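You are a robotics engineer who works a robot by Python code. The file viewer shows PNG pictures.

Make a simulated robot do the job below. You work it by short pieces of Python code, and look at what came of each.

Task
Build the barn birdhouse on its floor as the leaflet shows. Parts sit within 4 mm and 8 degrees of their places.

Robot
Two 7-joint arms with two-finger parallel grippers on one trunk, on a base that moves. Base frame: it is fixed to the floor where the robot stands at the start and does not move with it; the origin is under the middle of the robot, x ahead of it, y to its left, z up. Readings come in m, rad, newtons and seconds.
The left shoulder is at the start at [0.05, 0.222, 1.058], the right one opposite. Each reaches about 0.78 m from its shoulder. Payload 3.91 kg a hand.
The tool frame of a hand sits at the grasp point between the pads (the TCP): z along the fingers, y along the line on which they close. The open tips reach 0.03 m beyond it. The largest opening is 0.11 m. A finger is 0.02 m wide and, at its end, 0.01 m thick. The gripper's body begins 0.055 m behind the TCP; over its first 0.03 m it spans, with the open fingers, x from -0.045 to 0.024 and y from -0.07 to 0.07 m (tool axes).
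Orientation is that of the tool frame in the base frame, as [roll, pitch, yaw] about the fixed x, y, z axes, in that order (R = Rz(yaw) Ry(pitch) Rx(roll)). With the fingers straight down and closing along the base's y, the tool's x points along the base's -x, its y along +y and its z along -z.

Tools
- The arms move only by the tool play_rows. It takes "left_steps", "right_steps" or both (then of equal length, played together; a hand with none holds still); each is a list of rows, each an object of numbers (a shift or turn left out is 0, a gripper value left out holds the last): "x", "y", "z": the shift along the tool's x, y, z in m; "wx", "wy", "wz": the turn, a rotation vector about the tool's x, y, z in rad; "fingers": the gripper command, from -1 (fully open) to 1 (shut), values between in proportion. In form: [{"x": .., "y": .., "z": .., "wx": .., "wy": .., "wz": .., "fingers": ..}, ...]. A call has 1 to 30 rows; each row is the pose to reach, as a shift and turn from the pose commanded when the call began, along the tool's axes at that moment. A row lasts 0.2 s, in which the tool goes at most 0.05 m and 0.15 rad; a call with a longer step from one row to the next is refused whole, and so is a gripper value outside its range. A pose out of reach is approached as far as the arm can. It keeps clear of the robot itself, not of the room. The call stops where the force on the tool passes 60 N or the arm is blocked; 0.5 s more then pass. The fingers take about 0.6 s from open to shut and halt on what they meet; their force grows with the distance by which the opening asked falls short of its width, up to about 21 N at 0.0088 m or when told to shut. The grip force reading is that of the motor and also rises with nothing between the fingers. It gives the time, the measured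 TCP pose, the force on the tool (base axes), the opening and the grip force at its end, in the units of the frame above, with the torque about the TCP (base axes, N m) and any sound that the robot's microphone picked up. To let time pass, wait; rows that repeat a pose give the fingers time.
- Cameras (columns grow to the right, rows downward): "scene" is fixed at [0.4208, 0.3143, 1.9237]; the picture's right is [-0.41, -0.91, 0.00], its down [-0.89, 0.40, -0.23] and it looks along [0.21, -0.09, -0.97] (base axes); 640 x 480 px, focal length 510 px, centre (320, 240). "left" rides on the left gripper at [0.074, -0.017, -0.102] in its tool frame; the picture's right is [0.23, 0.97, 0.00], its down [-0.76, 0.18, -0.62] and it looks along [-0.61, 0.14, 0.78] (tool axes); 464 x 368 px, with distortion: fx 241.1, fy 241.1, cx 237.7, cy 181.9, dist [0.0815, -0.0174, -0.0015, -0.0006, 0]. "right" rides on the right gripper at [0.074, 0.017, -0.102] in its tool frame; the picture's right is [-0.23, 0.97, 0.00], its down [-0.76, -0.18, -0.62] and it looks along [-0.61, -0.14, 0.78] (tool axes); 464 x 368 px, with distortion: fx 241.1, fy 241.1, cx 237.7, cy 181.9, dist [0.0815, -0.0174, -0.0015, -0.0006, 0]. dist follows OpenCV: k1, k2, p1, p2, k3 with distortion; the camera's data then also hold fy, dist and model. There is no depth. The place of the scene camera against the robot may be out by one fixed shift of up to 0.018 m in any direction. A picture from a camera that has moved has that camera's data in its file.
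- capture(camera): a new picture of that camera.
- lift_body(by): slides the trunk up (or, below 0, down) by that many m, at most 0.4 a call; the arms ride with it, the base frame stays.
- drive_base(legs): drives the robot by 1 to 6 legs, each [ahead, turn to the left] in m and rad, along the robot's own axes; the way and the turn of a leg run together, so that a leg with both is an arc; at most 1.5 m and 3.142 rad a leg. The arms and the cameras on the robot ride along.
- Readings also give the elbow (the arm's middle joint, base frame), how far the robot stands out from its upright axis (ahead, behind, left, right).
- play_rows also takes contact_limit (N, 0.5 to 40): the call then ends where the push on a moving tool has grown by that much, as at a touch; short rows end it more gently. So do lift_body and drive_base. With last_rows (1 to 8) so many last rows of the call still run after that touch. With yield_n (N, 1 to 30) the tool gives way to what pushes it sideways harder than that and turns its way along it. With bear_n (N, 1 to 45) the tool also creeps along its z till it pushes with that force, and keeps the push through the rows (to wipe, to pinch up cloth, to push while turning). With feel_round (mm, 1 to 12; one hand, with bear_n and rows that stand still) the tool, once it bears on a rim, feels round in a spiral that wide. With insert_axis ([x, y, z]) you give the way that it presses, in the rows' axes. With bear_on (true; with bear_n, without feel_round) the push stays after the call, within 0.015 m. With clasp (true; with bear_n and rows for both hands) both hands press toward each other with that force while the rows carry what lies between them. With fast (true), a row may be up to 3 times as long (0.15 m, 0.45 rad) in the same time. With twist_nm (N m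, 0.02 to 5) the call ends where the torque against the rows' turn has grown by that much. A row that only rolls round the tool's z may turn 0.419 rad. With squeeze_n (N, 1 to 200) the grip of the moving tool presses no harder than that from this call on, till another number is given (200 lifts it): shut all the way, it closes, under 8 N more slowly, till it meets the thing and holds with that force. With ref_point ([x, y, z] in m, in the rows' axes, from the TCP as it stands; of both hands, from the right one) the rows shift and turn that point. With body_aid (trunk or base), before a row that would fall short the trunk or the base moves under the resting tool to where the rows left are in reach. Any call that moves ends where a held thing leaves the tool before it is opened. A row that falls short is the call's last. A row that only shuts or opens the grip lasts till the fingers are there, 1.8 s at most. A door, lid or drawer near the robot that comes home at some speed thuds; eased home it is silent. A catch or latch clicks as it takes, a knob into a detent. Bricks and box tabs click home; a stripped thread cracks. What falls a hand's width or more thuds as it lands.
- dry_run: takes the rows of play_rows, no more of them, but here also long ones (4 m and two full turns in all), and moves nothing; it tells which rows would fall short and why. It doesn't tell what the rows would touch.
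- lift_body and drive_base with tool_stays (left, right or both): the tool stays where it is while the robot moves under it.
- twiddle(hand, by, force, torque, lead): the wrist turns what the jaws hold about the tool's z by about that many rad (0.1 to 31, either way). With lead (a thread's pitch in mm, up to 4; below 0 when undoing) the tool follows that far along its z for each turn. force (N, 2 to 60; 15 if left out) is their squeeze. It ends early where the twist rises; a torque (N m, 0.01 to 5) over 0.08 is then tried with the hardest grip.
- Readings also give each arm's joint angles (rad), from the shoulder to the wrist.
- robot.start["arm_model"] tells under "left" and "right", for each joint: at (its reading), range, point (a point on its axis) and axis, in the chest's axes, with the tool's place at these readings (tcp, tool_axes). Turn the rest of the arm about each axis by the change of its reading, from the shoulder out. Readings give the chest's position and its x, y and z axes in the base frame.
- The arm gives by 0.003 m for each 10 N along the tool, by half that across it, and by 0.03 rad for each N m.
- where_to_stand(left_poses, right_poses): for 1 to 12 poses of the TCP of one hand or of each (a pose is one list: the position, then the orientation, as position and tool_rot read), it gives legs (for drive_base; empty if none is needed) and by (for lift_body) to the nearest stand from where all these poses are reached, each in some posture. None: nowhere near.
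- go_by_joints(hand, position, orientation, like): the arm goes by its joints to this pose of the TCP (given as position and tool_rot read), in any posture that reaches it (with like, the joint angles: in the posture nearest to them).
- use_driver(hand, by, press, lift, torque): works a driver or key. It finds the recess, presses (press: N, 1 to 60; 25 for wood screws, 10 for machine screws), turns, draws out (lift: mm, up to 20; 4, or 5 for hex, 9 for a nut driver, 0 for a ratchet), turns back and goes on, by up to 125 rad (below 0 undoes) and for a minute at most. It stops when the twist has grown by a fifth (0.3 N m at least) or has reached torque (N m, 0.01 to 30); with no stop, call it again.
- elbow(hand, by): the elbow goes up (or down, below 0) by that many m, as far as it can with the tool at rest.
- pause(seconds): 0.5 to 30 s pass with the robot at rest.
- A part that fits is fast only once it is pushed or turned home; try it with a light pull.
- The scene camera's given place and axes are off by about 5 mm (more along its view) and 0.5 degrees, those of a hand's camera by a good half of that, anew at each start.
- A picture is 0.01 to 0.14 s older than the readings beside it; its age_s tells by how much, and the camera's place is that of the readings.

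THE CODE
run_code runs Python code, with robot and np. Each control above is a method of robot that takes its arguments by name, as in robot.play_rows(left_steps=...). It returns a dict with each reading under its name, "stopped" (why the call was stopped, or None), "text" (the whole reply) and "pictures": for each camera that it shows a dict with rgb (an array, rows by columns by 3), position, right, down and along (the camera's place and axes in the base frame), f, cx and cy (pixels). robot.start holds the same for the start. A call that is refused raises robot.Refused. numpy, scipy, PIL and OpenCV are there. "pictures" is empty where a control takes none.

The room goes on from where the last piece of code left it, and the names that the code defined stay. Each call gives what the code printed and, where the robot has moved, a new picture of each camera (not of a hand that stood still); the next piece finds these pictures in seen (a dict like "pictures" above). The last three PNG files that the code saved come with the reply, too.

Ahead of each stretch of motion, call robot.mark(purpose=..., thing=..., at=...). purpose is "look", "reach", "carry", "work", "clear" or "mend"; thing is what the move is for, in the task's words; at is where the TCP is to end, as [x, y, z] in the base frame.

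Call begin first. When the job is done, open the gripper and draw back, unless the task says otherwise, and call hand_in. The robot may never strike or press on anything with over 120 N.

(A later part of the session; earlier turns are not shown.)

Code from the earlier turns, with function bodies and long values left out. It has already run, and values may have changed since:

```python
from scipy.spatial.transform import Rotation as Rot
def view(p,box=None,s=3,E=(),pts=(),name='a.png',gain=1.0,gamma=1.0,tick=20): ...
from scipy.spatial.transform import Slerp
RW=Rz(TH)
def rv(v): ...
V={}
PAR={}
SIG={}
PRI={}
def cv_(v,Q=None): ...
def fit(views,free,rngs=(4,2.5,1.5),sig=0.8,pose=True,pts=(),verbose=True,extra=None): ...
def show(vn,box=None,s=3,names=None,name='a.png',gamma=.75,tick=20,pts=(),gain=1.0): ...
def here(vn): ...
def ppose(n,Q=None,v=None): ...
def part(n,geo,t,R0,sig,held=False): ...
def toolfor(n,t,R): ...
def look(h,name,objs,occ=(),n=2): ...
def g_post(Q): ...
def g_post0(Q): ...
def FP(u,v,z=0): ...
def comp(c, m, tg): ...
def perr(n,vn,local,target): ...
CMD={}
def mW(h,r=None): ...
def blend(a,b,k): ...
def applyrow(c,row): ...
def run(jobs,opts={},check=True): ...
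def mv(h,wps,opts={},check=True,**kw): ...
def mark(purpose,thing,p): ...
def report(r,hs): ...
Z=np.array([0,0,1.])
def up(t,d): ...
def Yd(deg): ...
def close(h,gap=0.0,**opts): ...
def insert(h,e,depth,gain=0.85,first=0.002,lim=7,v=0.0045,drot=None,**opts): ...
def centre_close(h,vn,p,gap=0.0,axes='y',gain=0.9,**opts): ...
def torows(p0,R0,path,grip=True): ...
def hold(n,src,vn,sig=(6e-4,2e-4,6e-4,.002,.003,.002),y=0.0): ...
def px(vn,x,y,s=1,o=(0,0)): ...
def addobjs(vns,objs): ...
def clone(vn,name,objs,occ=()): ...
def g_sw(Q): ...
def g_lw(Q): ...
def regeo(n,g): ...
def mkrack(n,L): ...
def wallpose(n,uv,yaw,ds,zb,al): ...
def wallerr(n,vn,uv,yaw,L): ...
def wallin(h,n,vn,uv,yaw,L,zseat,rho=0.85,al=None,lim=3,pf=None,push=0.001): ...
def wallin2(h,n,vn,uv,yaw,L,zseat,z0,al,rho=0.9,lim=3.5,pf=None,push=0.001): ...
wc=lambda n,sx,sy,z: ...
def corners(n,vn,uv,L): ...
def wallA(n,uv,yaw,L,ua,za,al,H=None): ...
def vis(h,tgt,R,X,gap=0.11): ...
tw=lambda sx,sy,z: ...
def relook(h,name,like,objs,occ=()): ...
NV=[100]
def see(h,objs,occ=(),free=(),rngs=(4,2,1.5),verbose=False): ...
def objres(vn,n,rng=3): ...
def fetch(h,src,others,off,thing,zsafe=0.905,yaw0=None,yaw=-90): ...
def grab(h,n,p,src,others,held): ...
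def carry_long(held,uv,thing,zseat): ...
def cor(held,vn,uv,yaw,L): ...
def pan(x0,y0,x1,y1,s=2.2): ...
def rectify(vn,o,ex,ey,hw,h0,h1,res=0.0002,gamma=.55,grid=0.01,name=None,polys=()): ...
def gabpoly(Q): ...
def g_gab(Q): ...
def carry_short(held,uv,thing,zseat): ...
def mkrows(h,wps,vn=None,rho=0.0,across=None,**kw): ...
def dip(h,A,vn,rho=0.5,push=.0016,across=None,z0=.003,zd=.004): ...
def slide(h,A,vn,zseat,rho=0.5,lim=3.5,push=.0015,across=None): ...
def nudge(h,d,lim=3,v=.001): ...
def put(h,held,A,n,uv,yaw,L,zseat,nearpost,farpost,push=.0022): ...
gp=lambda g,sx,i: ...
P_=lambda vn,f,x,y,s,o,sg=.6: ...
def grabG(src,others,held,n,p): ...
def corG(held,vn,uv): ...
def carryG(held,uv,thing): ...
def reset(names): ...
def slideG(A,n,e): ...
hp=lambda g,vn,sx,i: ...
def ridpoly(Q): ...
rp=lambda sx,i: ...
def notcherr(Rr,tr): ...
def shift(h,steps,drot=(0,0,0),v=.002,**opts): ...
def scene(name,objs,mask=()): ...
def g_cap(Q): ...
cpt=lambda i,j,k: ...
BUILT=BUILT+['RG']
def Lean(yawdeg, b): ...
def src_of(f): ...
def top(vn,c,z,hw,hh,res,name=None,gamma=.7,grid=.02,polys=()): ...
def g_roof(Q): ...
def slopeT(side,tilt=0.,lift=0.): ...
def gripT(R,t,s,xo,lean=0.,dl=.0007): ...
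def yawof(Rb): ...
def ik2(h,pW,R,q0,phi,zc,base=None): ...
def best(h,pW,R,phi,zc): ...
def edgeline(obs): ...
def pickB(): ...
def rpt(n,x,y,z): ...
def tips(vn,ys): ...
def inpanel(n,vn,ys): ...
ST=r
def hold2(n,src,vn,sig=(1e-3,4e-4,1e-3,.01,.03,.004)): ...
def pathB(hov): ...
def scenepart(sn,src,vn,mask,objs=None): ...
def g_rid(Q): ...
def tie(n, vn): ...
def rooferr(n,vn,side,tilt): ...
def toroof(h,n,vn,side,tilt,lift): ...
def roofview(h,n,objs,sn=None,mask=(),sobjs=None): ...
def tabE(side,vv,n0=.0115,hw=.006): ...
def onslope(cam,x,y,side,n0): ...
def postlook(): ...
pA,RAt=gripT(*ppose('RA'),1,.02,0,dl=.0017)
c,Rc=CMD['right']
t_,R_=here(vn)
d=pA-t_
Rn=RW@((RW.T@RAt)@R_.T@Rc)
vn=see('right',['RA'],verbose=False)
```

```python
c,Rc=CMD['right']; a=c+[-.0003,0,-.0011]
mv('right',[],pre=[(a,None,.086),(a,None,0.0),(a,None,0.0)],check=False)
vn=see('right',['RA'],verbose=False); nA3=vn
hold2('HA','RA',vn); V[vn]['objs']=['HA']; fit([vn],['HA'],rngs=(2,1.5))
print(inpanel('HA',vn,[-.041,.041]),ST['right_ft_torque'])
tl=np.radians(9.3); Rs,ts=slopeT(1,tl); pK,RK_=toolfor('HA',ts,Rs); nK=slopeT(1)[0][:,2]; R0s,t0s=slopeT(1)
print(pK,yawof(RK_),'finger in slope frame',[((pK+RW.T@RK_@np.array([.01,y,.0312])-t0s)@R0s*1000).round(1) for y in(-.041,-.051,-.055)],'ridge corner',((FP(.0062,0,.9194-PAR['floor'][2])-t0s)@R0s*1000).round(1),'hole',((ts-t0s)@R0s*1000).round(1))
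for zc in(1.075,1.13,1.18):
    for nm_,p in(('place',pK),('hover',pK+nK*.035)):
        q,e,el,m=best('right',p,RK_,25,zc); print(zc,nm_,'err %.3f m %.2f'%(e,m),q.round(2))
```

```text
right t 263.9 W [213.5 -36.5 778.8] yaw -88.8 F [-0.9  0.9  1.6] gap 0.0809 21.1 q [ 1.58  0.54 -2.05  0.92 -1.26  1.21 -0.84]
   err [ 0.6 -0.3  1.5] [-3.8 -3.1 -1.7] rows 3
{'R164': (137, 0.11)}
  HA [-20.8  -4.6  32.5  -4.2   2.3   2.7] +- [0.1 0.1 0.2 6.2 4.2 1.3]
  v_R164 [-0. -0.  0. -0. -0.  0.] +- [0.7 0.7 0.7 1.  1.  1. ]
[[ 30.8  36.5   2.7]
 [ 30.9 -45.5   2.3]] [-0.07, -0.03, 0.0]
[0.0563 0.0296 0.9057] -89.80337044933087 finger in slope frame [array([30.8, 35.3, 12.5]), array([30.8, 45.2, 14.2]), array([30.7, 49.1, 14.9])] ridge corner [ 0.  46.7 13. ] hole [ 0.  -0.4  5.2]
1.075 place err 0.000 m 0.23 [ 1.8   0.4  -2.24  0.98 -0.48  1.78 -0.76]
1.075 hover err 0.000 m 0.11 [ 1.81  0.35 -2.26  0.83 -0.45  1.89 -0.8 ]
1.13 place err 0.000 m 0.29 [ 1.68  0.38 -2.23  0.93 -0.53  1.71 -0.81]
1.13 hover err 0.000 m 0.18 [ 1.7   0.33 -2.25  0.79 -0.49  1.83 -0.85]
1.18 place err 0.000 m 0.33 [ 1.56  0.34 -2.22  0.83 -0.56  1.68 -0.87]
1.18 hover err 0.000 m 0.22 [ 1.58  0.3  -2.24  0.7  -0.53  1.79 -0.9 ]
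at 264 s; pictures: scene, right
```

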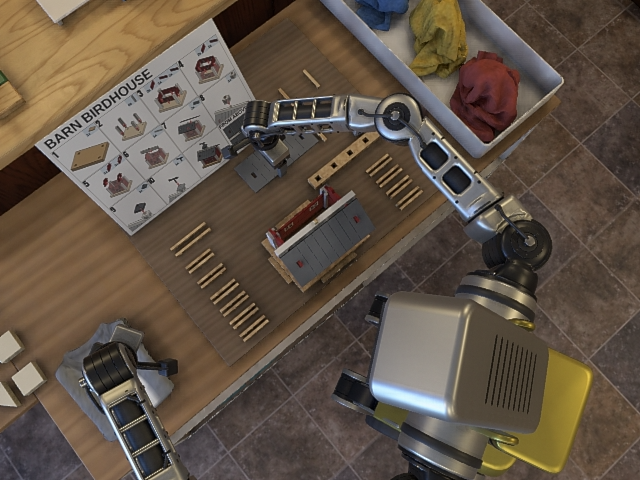

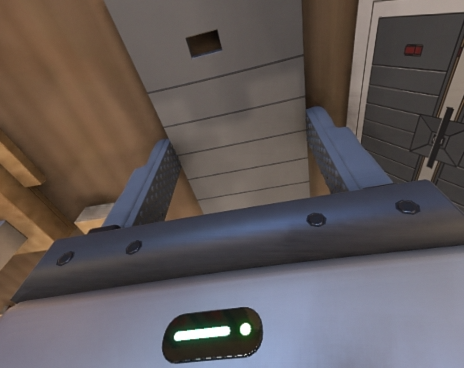

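```python
TIPC=.0323
tl=np.radians(10.3); Rs,ts=slopeT(1,tl); pK,RK_=toolfor('HA',ts,Rs)
print('finger in slope frame',[((pK+RW.T@RK_@np.array([.01,y,TIPC])-t0s)@R0s*1000).round(1) for y in(-.041,-.051,-.055)],((ts-t0s)@R0s*1000).round(1))
def pathA(hov):
    c,Rc=CMD['right']; Rm=RW@Slerp([0,1],Rot.from_matrix([Rc,RW.T@RK_]))([.55]).as_matrix()
    return [(up(c,.03),RW@Rc),(np.array([.15,.005,.92]),Rm[0]),(pK+nK*(hov+.012),RK_),(pK+nK*hov,RK_)]
job=mkrows('right',pathA(.028),v=[.012,.03,.025,.01],w=.11,rad=[.012,.04,.006]); print(len(job[0]),robot.dry_run(right_steps=job[0])['text'])
Rh,th_=ppose('HA')
for row in job[0]:
    p,R=applyrow(CMD['right'],row); cs=np.array([p+R@(th_+Rh@np.array([0,y,0])) for y in(.0367,-.0454)])
    print(p.round(3),cs[:,[0,2]].round(3).tolist(),((cs-t0s)@R0s*1000)[:,1:].round(0).tolist())
```

```text
finger in slope frame [array([30.8, 35.3, 12.6]), array([30.7, 45.1, 14.5]), array([30.7, 49.1, 15.2])] [ 0.  -0.5  5.7]
13 every row is in reach
[ 0.213 -0.036  0.784] [[0.172, 0.752], [0.254, 0.752]] [[-194.0, -23.0], [-261.0, 24.0]]
[ 0.213 -0.036  0.795] [[0.172, 0.763], [0.254, 0.763]] [[-187.0, -14.0], [-254.0, 34.0]]
[ 0.212 -0.035  0.807] [[0.171, 0.774], [0.253, 0.774]] [[-180.0, -5.0], [-247.0, 42.0]]
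[ 0.2   -0.028  0.83 ] [[0.156, 0.802], [0.238, 0.794]] [[-152.0, 9.0], [-223.0, 50.0]]
[ 0.187 -0.019  0.854] [[0.141, 0.829], [0.221, 0.815]] [[-123.0, 23.0], [-198.0, 57.0]]
[ 0.174 -0.01   0.878] [[0.125, 0.857], [0.204, 0.835]] [[-94.0, 37.0], [-172.0, 64.0]]
[ 0.16  -0.002  0.9  ] [[0.11, 0.885], [0.186, 0.855]] [[-66.0, 50.0], [-146.0, 70.0]]
[0.142 0.007 0.917] [[0.09, 0.907], [0.164, 0.87]] [[-37.0, 57.0], [-119.0, 69.0]]
[0.124 0.014 0.926] [[0.072, 0.921], [0.141, 0.877]] [[-14.0, 58.0], [-96.0, 62.0]]
[0.104 0.021 0.932] [[0.052, 0.932], [0.116, 0.881]] [[9.0, 55.0], [-73.0, 51.0]]
[0.084 0.028 0.937] [[0.032, 0.943], [0.09, 0.886]] [[31.0, 53.0], [-50.0, 40.0]]
[0.075 0.03  0.932] [[0.023, 0.938], [0.081, 0.88]] [[36.0, 44.0], [-45.0, 29.0]]
[0.073 0.03  0.929] [[0.021, 0.935], [0.079, 0.877]] [[36.0, 40.0], [-45.0, 26.0]]
at 264 s; pictures: scene
```

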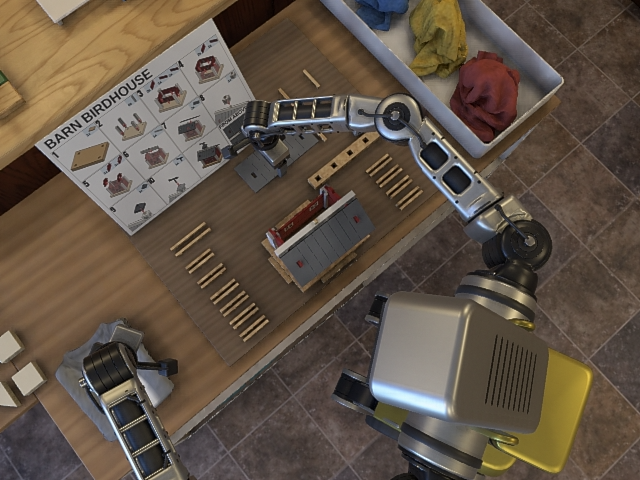

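```python
mark('carry','roof panel',pK)
run({'right':job},check=False)
VOFF=np.array([0,0,-.0005,0,0,0])
vn=roofview('right','HA',['floor','RG','GL','RF','BL']); nK1=vn; rooferr('HA',vn,1,tl)
show(vn,(0,0,464,240),2.6,name='a.png');
```

```text
right t 266.8 W [ 72.8  30.2 927.5] yaw -89.8 F [-0.4 -0.6  0.4] gap 0.0809 21.4 q [ 1.64  0.42 -1.84  0.84 -0.75  1.97 -0.66]
   err [-0.4  0.6 -1. ] [ 1.  -3.2 -0.2] rows 13
{'R165': (199, 0.14)}
  HA [-20.7  -4.6  31.7  -0.8  -5.7   2.8] +- [0.1 0.1 0.3 6.2 4.6 1.4]
  v_R165 [-1.4 -1.1  0.2 -0.4  0.7 -0.3] +- [0.5 0.3 1.1 1.9 1.9 1.9]
hole errs (x,e,n) [[-0.8, 0.5, 27.4], [-0.8, 0.7, 26.6]] rot [0.3 5.5 0.4]
at 267 s; pictures: scene, right, a.png
```

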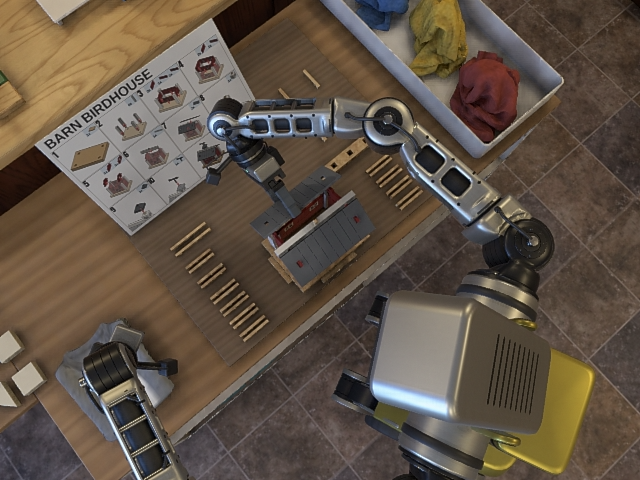

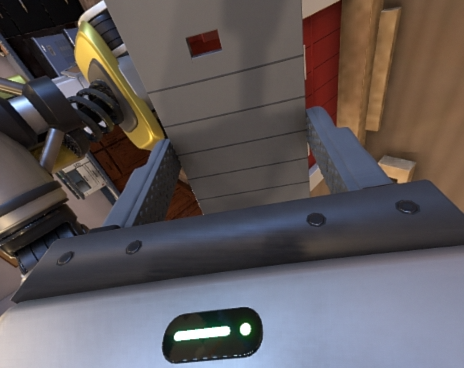

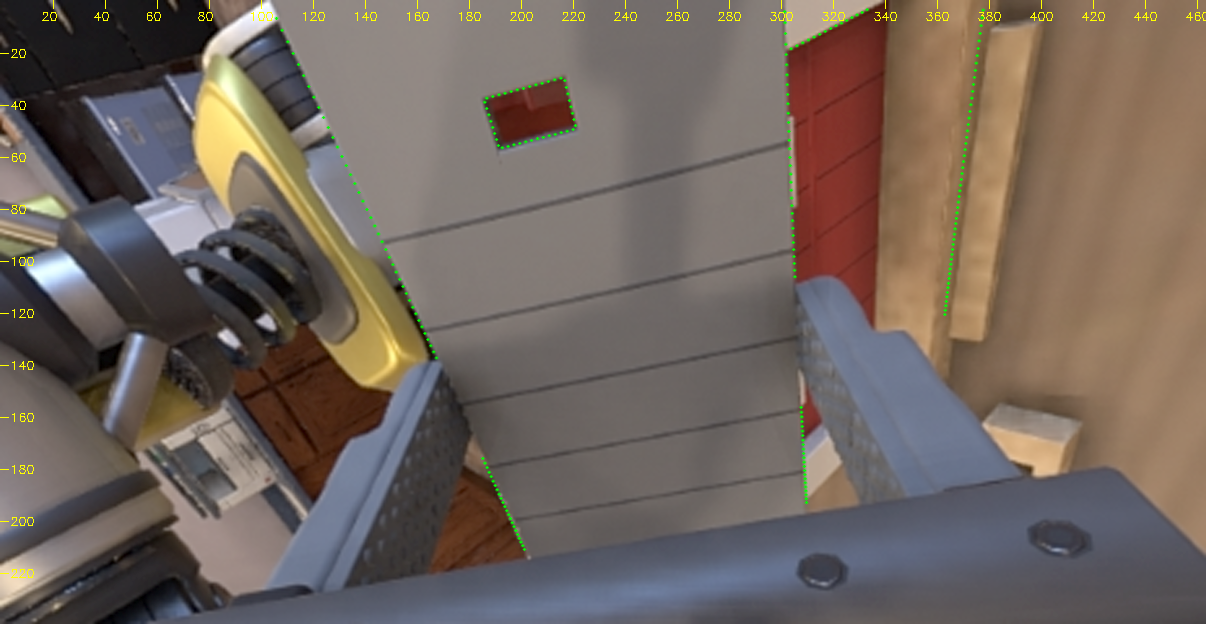

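```python
m=[[(205,100),(300,100),(300,185),(303,212),(290,222),(268,198),(205,195)]]
scenepart('S17','HA',vn,m,['floor','RG','RF'])
V[vn]['objs']=['floor','BL','WB1','BR','HA']; V[vn]['occ']=[o for o in BUILT if o not in V[vn]['objs']]
fit([vn],['HA'],rngs=(2,1.5),extra=tie('HA',vn),verbose=2); rooferr('HA',vn,1,tl)
show('S17',(240,155,380,300),7,name='a.png');
view(cv_(V[vn]),(175,10,245,70),12,E=list(tabE(1,.075,.0112,.0047)),name='b.png',gamma=.55);
```

```text
{'S17': (291, 0.3)}
  SB [ 49.2   9.2 908.8  -0.   -0.1  -1.9] +- [0.4 0.3 0.7 2.9 2.9 2.8]
 scene-hand [3.4 1.3 0.1]
{'R165': (227, 0.21)}
  HA [-20.7  -4.6  31.5  -1.2  -8.4   2.6] +- [0.1 0.1 0.3 6.2 4.5 1.4]
  v_R165 [-0.6 -0.9  1.  -1.3  2.5 -0.1] +- [0.4 0.2 0.7 1.8 1.9 1.8]
hole errs (x,e,n) [[-0.5, 0.2, 29.1], [-0.5, 0.5, 27.8]] rot [1.7 8.9 0.1]
at 267 s; pictures: a.png, b.png
```

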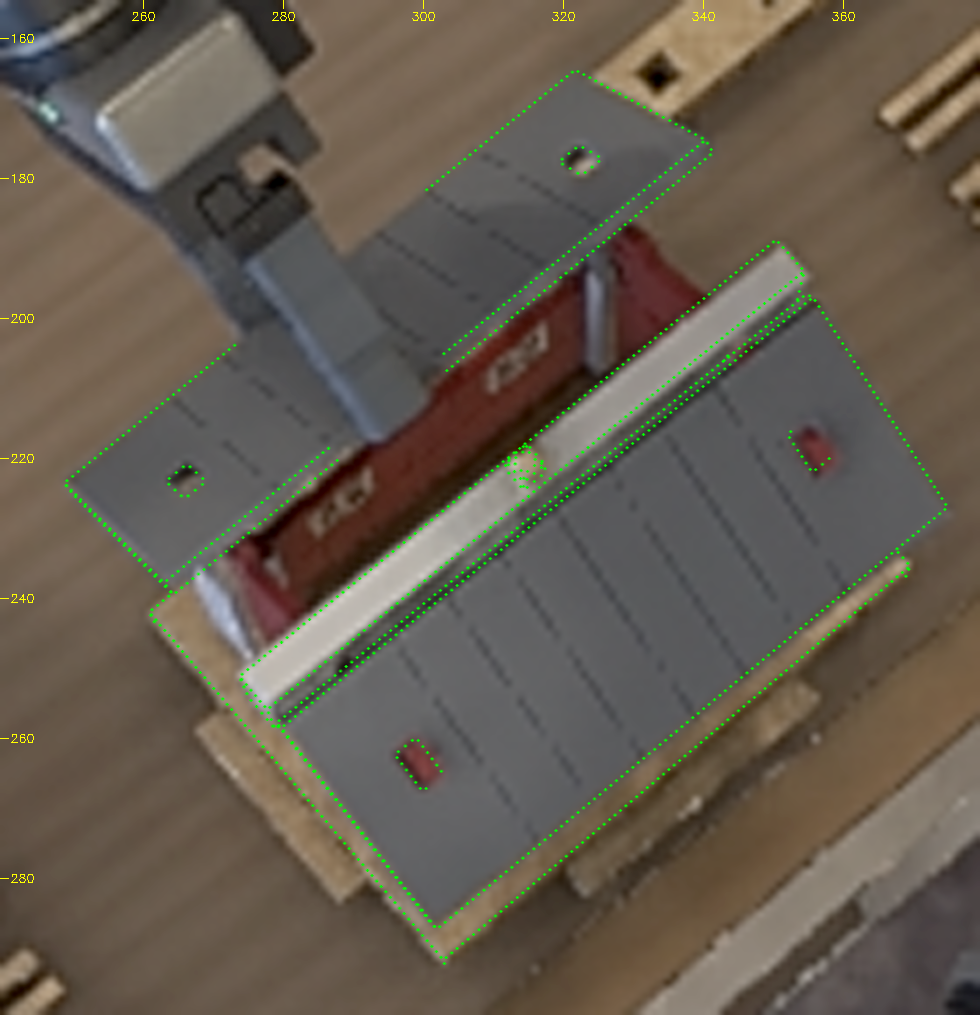

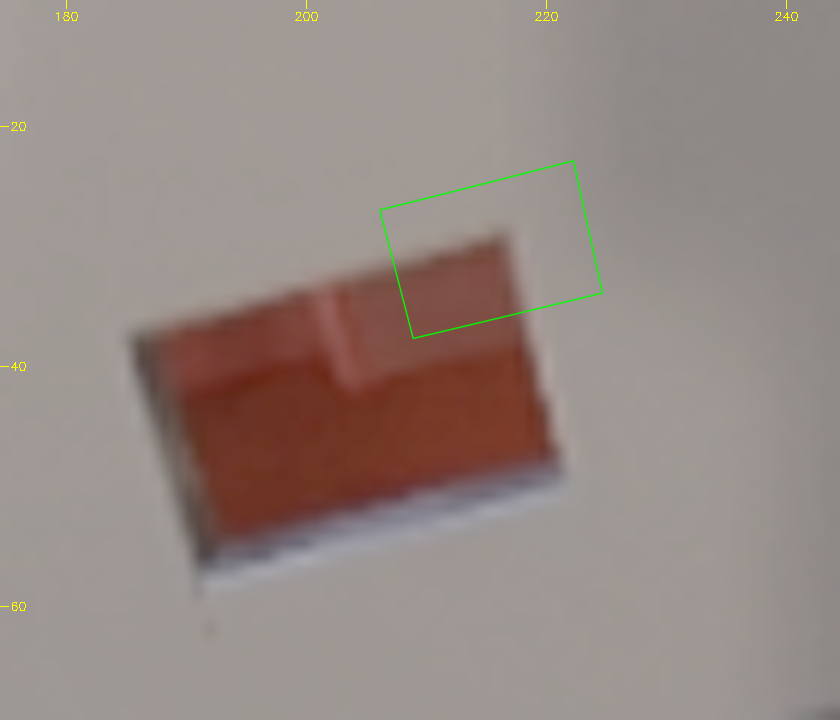

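```python
def tabpt(side,vv,dx,e,n=.0112):
    R,t=slopeT(side); X=t+np.array([0,vv,0])+R@np.array([dx,e,n]); return lambda Q:X
pts=[P_(vn,tabpt(1,.0744,-.0025,.0047),360,386,12,(175,10),.5)]
V[vn]['objs']=['BL','WB1','HA']; reset(['v_'+vn])
fit([vn],['HA'],rngs=(0,),pts=pts,extra=tie('HA',vn),verbose=0); fit([vn],['HA'],rngs=(2,1.5),pts=pts,extra=tie('HA',vn),verbose=2); rooferr('HA',vn,1,tl)
print((ppose('HA',PAR,V[vn])[1]-PAR['SB'][:3])*1000)
V[vn]['objs']=['floor','BL','WB1','BR','HA']
show(vn,(280,0,420,210),5,name='a.png');
view(cv_(V[vn]),(175,10,245,70),12,E=list(tabE(1,.0744,.0112,.0047)),name='b.png',gamma=.55);
```

```text
{'R165': (204, 0.12)}
  HA [-20.7  -4.6  31.7  -1.2  -6.1   3. ] +- [0.1 0.1 0.3 6.2 4.5 1.4]
  v_R165 [ 2.2 -0.1 -0.4 -0.7 -1.3 -0.9] +- [0.4 0.2 0.4 1.5 1.7 1.8]
hole errs (x,e,n) [[0.2, -2.8, 29.0], [0.2, -2.8, 28.2]] rot [-2.1  5.6 -0.5]
[ 0.2424 -0.238  -0.7333]
at 267 s; pictures: a.png, b.png
```

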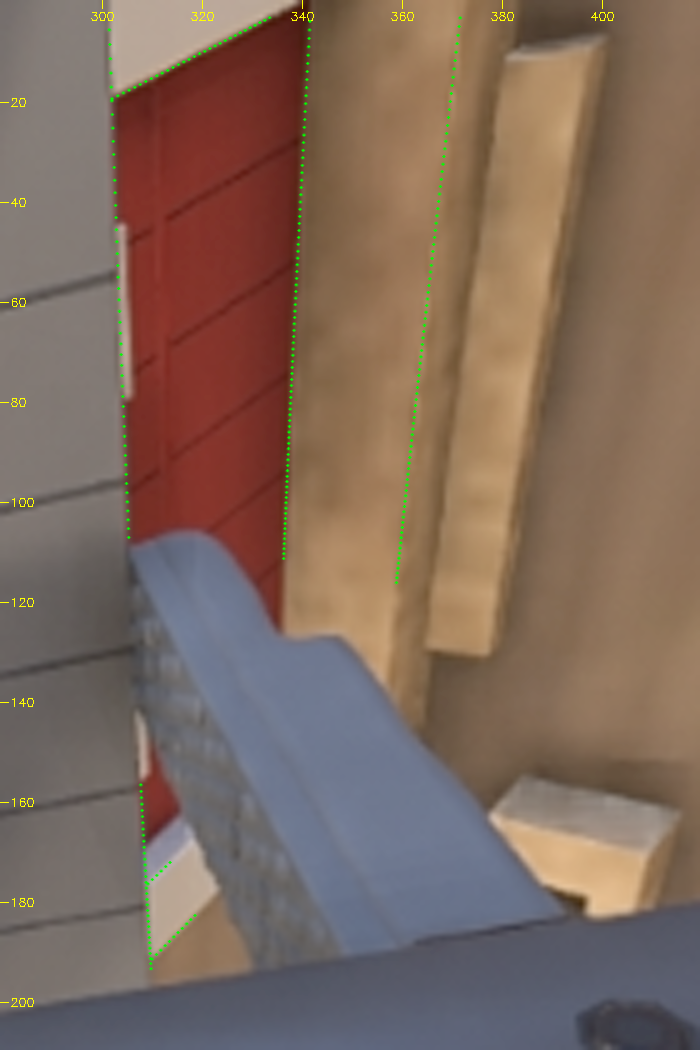

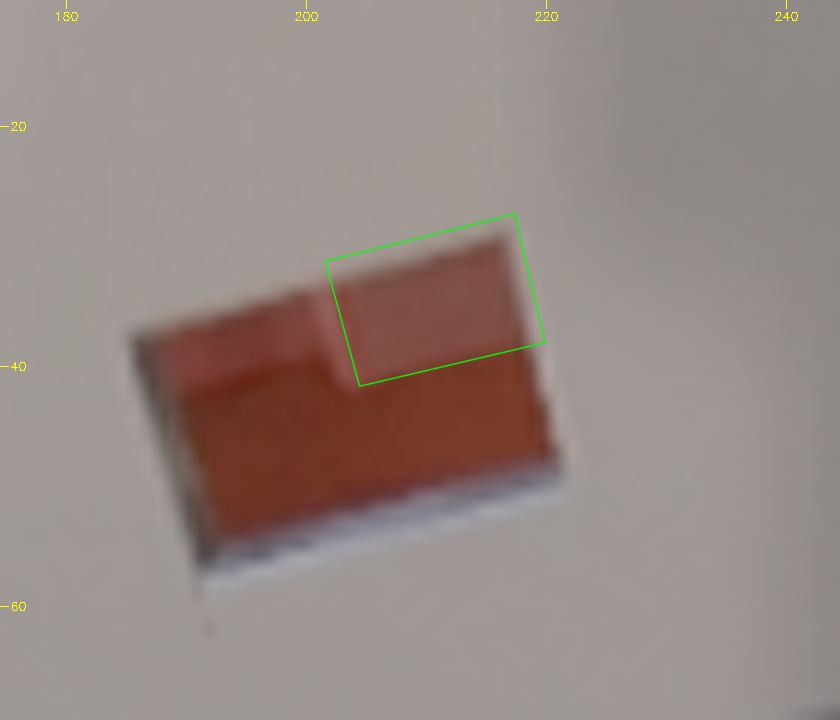

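```python
OFF=slopeT(1)[0]@np.array([-.0007,.0004,0])
p,Rb=toroof('right','HA',vn,1,tl,.0105); p=p+OFF
mv('right',[(p+nK*.008,Rb),(p,Rb)],v=[.008,.004],rad=.003,ease=False)
VOFF=PAR['v_'+vn].copy()
m=[[(205,100),(300,100),(305,190),(310,214),(294,228),(270,202),(205,197)]]
vn=roofview('right','HA',['BL','WB1','RG'],'S18',m,['floor','RG','RF']); nK2=vn; rooferr('HA',vn,1,tl)
show(vn,(60,0,420,230),3.2,name='a.png');
view(cv_(V[vn]),(175,10,245,70),12,E=list(tabE(1,.0744,.0112,.0047)),name='b.png',gamma=.55);
```

```text
right t 268.0 W [ 60.   29.8 915.1] yaw -89.9 F [ 0.2  0.6 -0.7] gap 0.0809 21.0 q [ 1.63  0.46 -1.84  0.95 -0.75  1.91 -0.62]
   err [-0.2  1.3 -0.5] [ 1.7 -0.3  1.5] rows 4
{'S18': (272, 0.29)}
  SB [ 36.4   6.7 894.2  -0.7  -0.1   3.8] +- [0.4 0.5 0.7 2.9 2.9 2.8]
 scene-hand [ 0.8 -0.6  0. ]
{'R166': (250, 0.11)}
  HA [-20.6  -4.5  32.    3.9   3.9   1.3] +- [0.1 0.1 0.2 8.6 5.9 1.5]
  v_R166 [ 1.9 -0.9 -0.8  2.5 -0.6 -0.1] +- [0.3 0.2 0.1 1.2 1.8 1.8]
hole errs (x,e,n) [[-1.4, 0.1, 8.6], [-1.4, 0.7, 10.4]] rot [  8.9 -10.8   6.5]
at 268 s; pictures: scene, right, a.png, b.png
```

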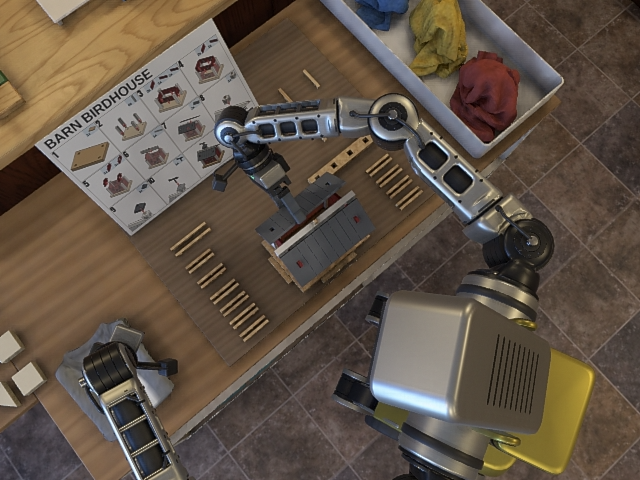

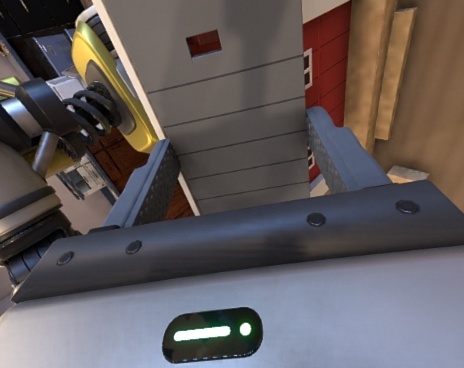

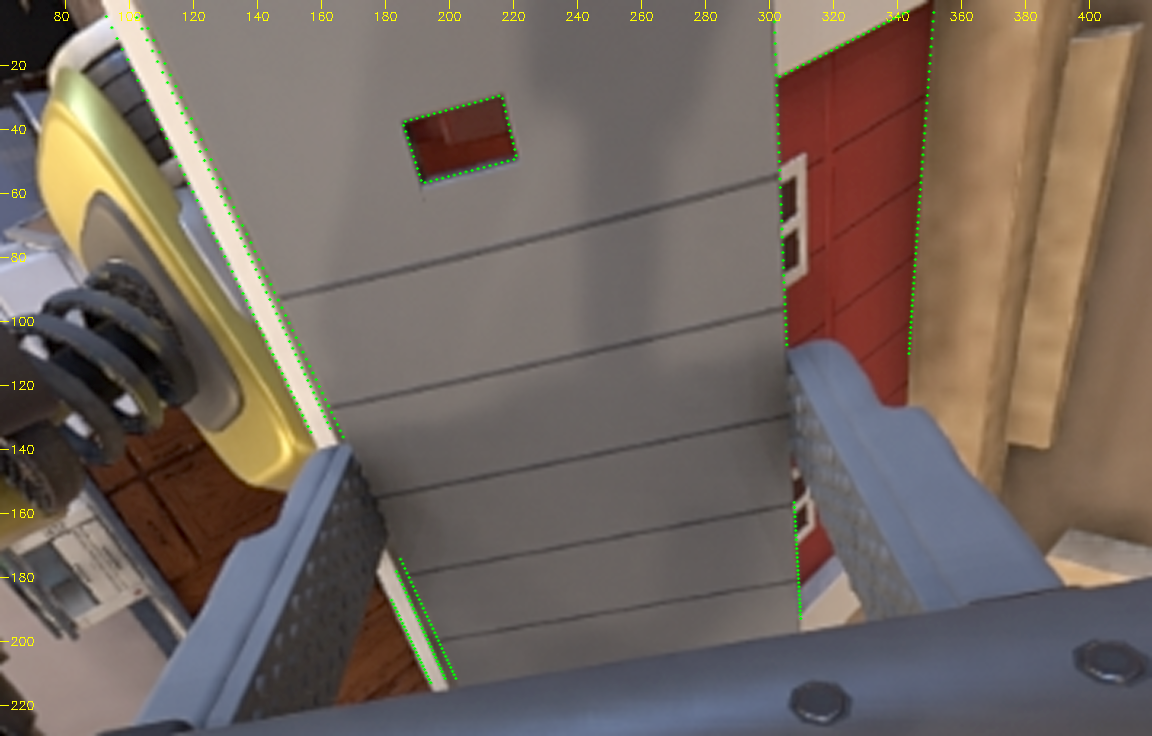

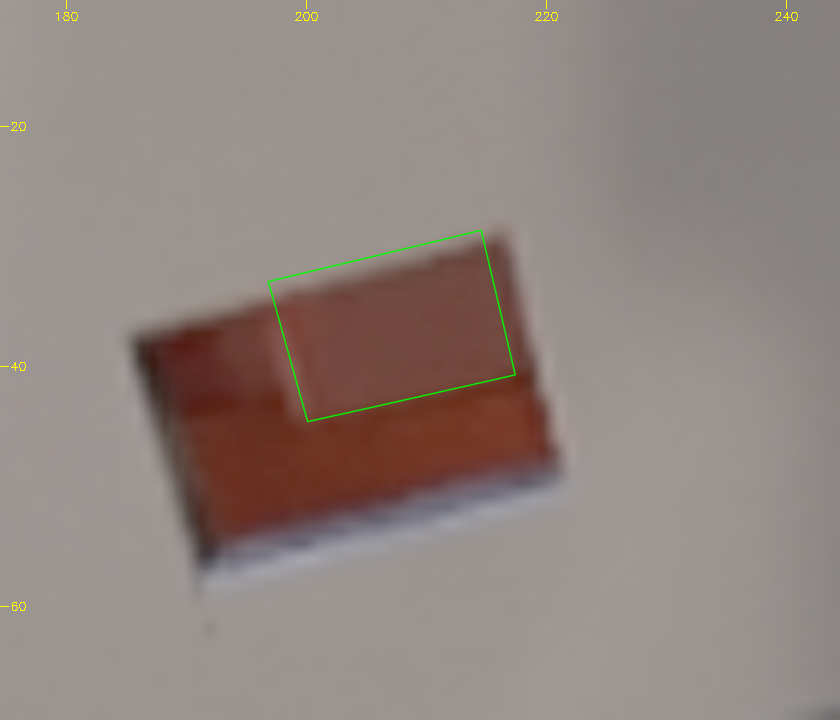

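```python
shift('right',[-nK*.002+[0,.0005,0],-nK*.0086+[0,.0005,0]],v=.002,contact_limit=2.5); print(ST['right_ft_torque'])
VOFF=PAR['v_'+vn].copy()
m=[[(205,100),(300,100),(308,192),(312,216),(297,232),(272,205),(205,200)]]
vn=roofview('right','HA',['BL','WB1','RG'],'S19',m,['floor','RG','RF']); nK3=vn; rooferr('HA',vn,1,tl)
show('S19',(240,155,380,300),7,name='a.png',names=[]);
view(cv_(V[vn]),(175,10,245,70),12,E=list(tabE(1,.0744,.0112,.0047)),name='b.png',gamma=.55);
```

```text
right t 269.3 W [ 55.6  28.1 907.9] yaw -89.9 F [-0.4  0.8 -0.2] gap 0.0809 20.6 q [ 1.62  0.47 -1.84  0.96 -0.75  1.89 -0.62]
   err [ 0.3 -0.8 -0.7] [-1.3 -0.3  2.5] rows 5
[-0.01, 0.0, 0.04]
{'S19': (273, 0.3)}
  SB [ 32.3   7.1 888.3  -0.5  -0.    2.5] +- [0.4 0.4 0.7 2.9 3.  2.9]
 scene-hand [ 0.5 -0.6  0. ]
{'R167': (307, 0.18)}
  HA [-20.8  -4.6  32.1  -3.9   2.1   2.3] +- [0.1 0.1 0.3 6.2 4.6 1.4]
  v_R167 [ 1.7  0.2 -0.5  4.9 -1.4  0.1] +- [0.3 0.1 0.1 1.2 1.8 1.8]
hole errs (x,e,n) [[-1.1, -0.3, 1.7], [-1.1, 0.5, 3.2]] rot [ 0.8 -8.7  6.4]
at 269 s; pictures: scene, right, a.png, b.png
```

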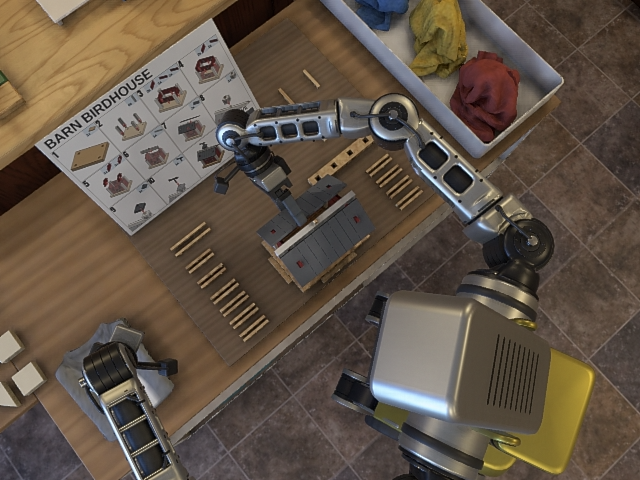

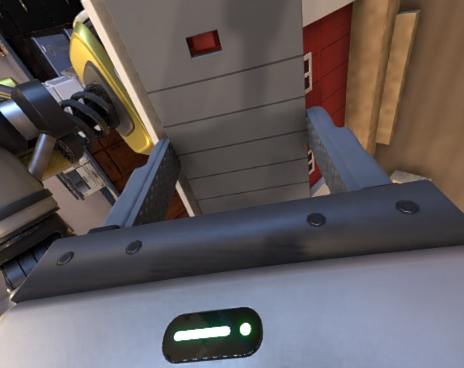

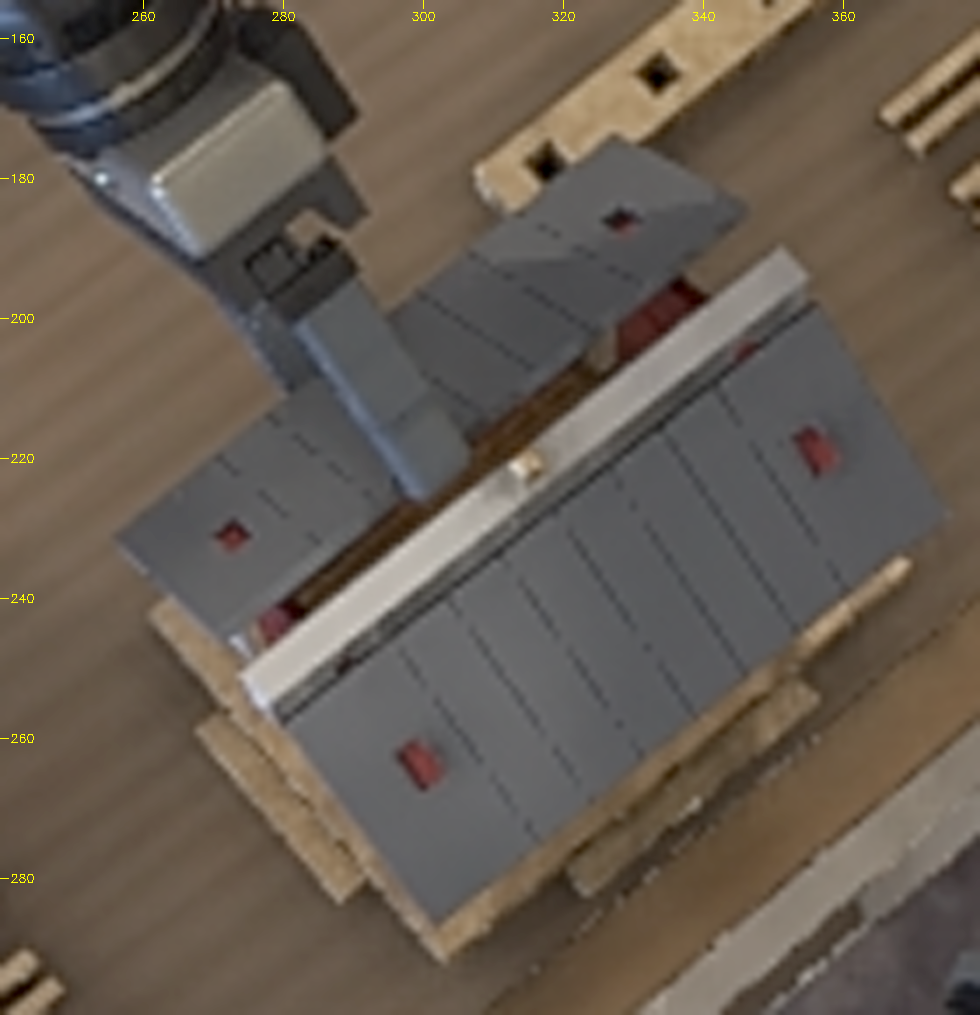

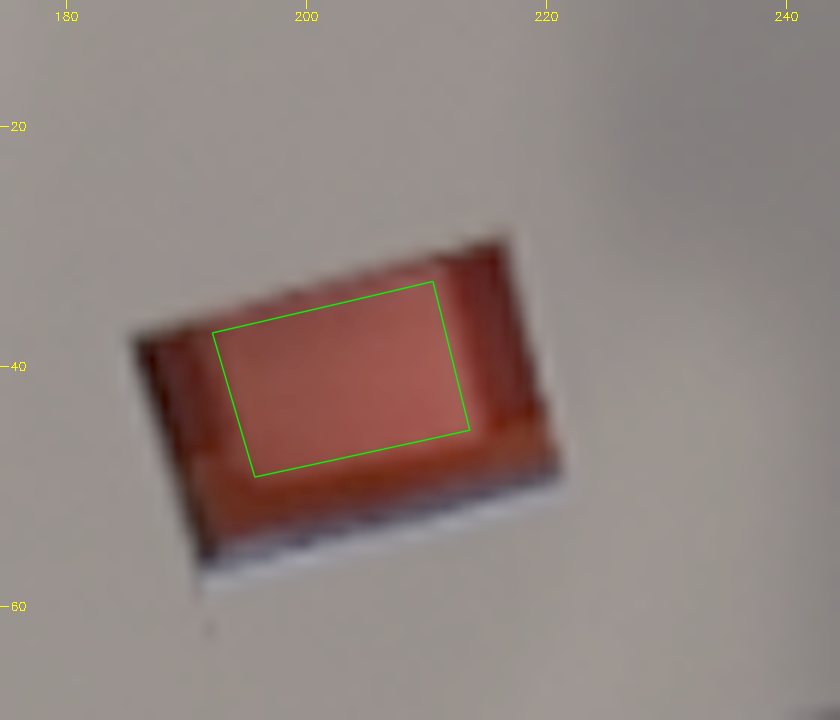

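```python
shift('right',[-nK*.0019+[0,.0003,0]],v=.001,contact_limit=2.0); print(ST['right_ft_torque'])
vn=roofview('right','HA',['BL','WB1','RG']); rooferr('HA',vn,1,tl)
view(cv_(V[vn]),(175,10,245,70),12,E=list(tabE(1,.0744,.0112,.0047)),name='b.png',gamma=.55);
```

```text
right t 270.0 W [ 56.2  29.4 907.9] yaw -89.8 F [0.5 1.  0.2] gap 0.0809 20.6 q [ 1.62  0.47 -1.84  0.97 -0.75  1.89 -0.61]
   err [2.  0.1 0.9] [-2.3 -0.3  4.5] rows 2
[-0.14, -0.03, 0.08]
{'R168': (306, 0.17)}
  HA [-20.8  -4.6  32.   -2.1  -2.5   3. ] +- [0.1 0.1 0.3 6.3 4.6 1.4]
  v_R168 [ 1.1 -0.7 -0.8  3.7 -1.5 -0.4] +- [0.3 0.1 0.1 1.2 1.9 1.8]
hole errs (x,e,n) [[-1.6, 0.3, 0.7], [-1.6, 0.9, 0.8]] rot [ 2.6 -0.2  4.6]
at 270 s; pictures: scene, b.png
```

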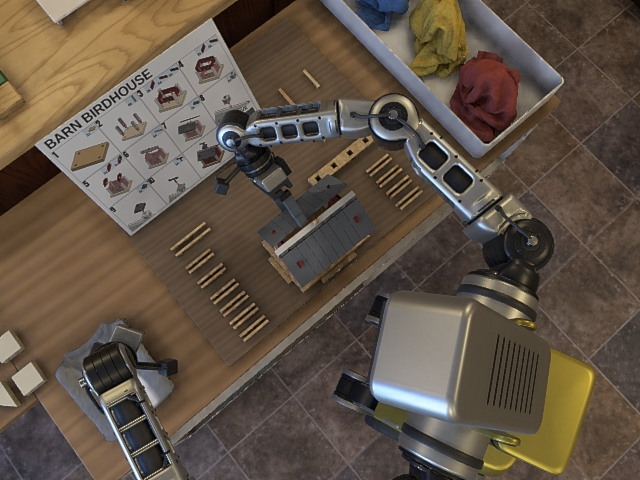

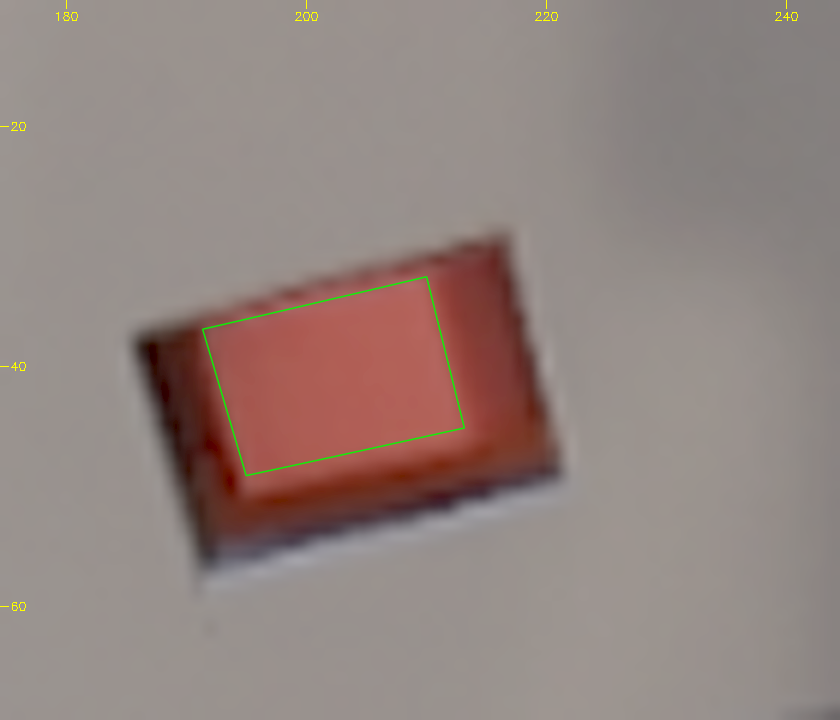

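```python
c,Rc=CMD['right']; e_=c+nK*.03+[.004,0,.004]
mark('clear','roof panel',e_)
mv('right',[(e_,RW@rv([0,-.12,0])@Rc)],pre=[(c+nK*.0007,None,.088),(c+nK*.0007,None,.088),(c+nK*.004,None,.090)],v=.015,ease=False)
part('RK',g_roof,slopeT(1)[1]+slopeT(1)[0]@[-.0007,-.001,0],slopeT(1)[0],[.002,.002,.002,.03,.03,.01])
NV[0]+=1; vn='R%d'%NV[0]; look('right',vn,['BL','WB1','RG','RK'],[o for o in BUILT if o not in('BL','WB1','RG')],n=4); SIG['v_'+vn][:]=[.0012]*3+[.002]*3; PAR['v_'+vn][:]=PRI['v_'+vn][:]=[.0015,0,-.0005,0,0,0]
fit([vn],['RK'],rngs=(4,3,2,1.5),verbose=2); rooferr('RK',vn,1,0); nK4=vn
show(vn,(60,0,420,230),3.2,name='a.png');
```

```text
right t 271.8 W [ 75.4  28.1 937.2] yaw -89.9 F [-0.2 -0.  -1.1] gap 0.0905 0.2 q [ 1.7   0.47 -1.83  0.96 -0.81  1.89 -0.61]
   err [-0.1 -1.2  1.7] [3.7 2.7 2. ] rows 6
{'R169': (292, 0.14)}
  RK [ 26.6   8.6 877.5  26.2   7.1  -4.2] +- [ 0.4  0.2  0.4  4.9 21.   5. ]
  v_R169 [-0.  -0.5 -4.4 -2.7  1.2 -1.3] +- [0.4 0.2 0.1 1.3 1.8 1.7]
hole errs (x,e,n) [[-0.1, -3.1, -5.5], [-0.1, -1.4, -1.9]] rot [  7.  -23.8  11.6]
at 272 s; pictures: scene, right, a.png
```

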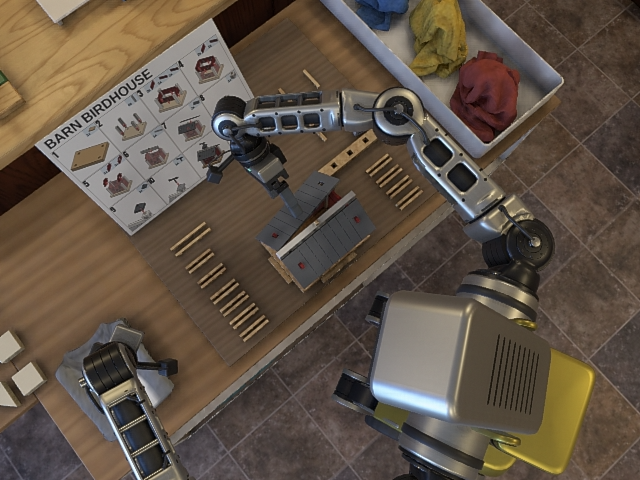

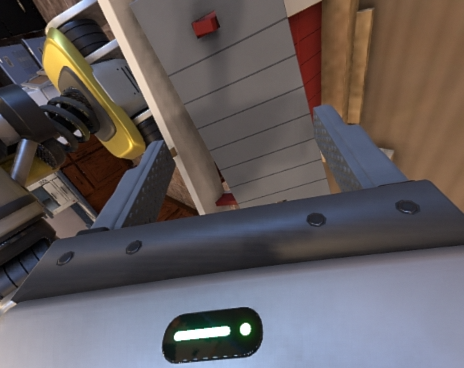

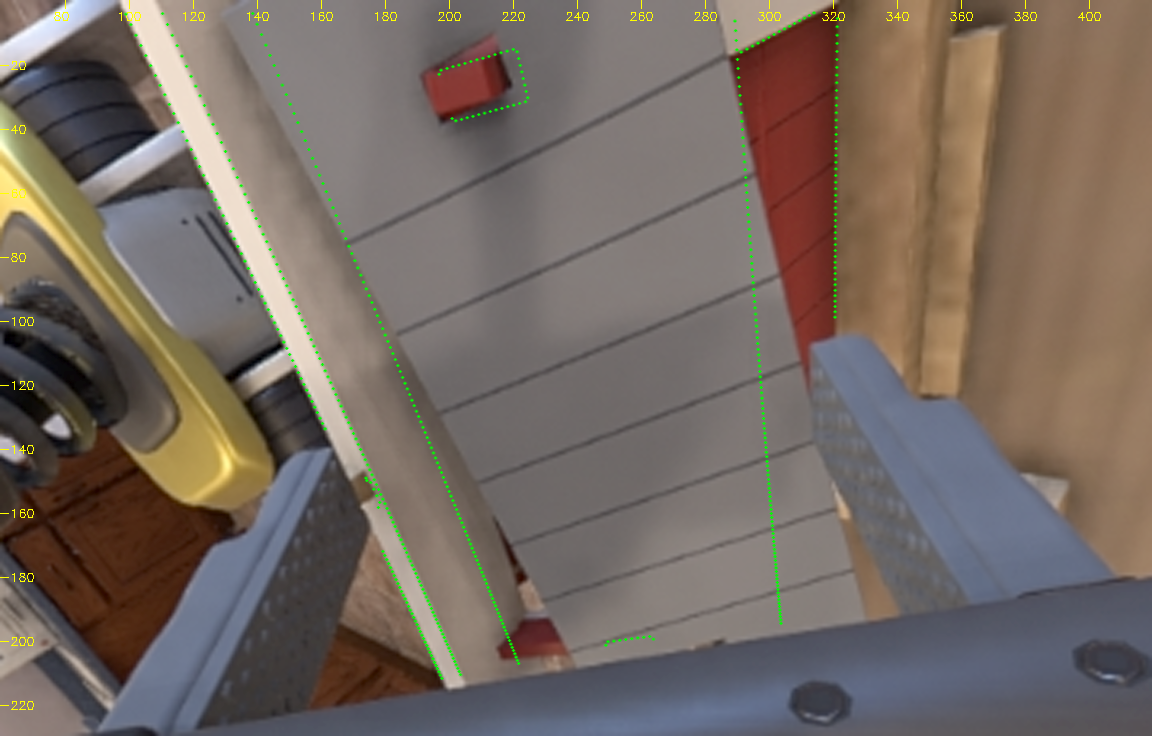

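```python
m=[[(205,100),(300,100),(296,186),(306,214),(293,224),(268,198),(205,195)]]
scene('S20',['floor','RG','RF'],m)
show('S20',(245,160,380,300),8,name='a.png',names=[]); show(vn,(170,150,340,225),7,name='b.png',names=[]);show('S19',(300,165,360,215),16,name='c.png',names=[],gamma=.6);
```

```text
at 272 s; pictures: a.png, b.png, c.png
```

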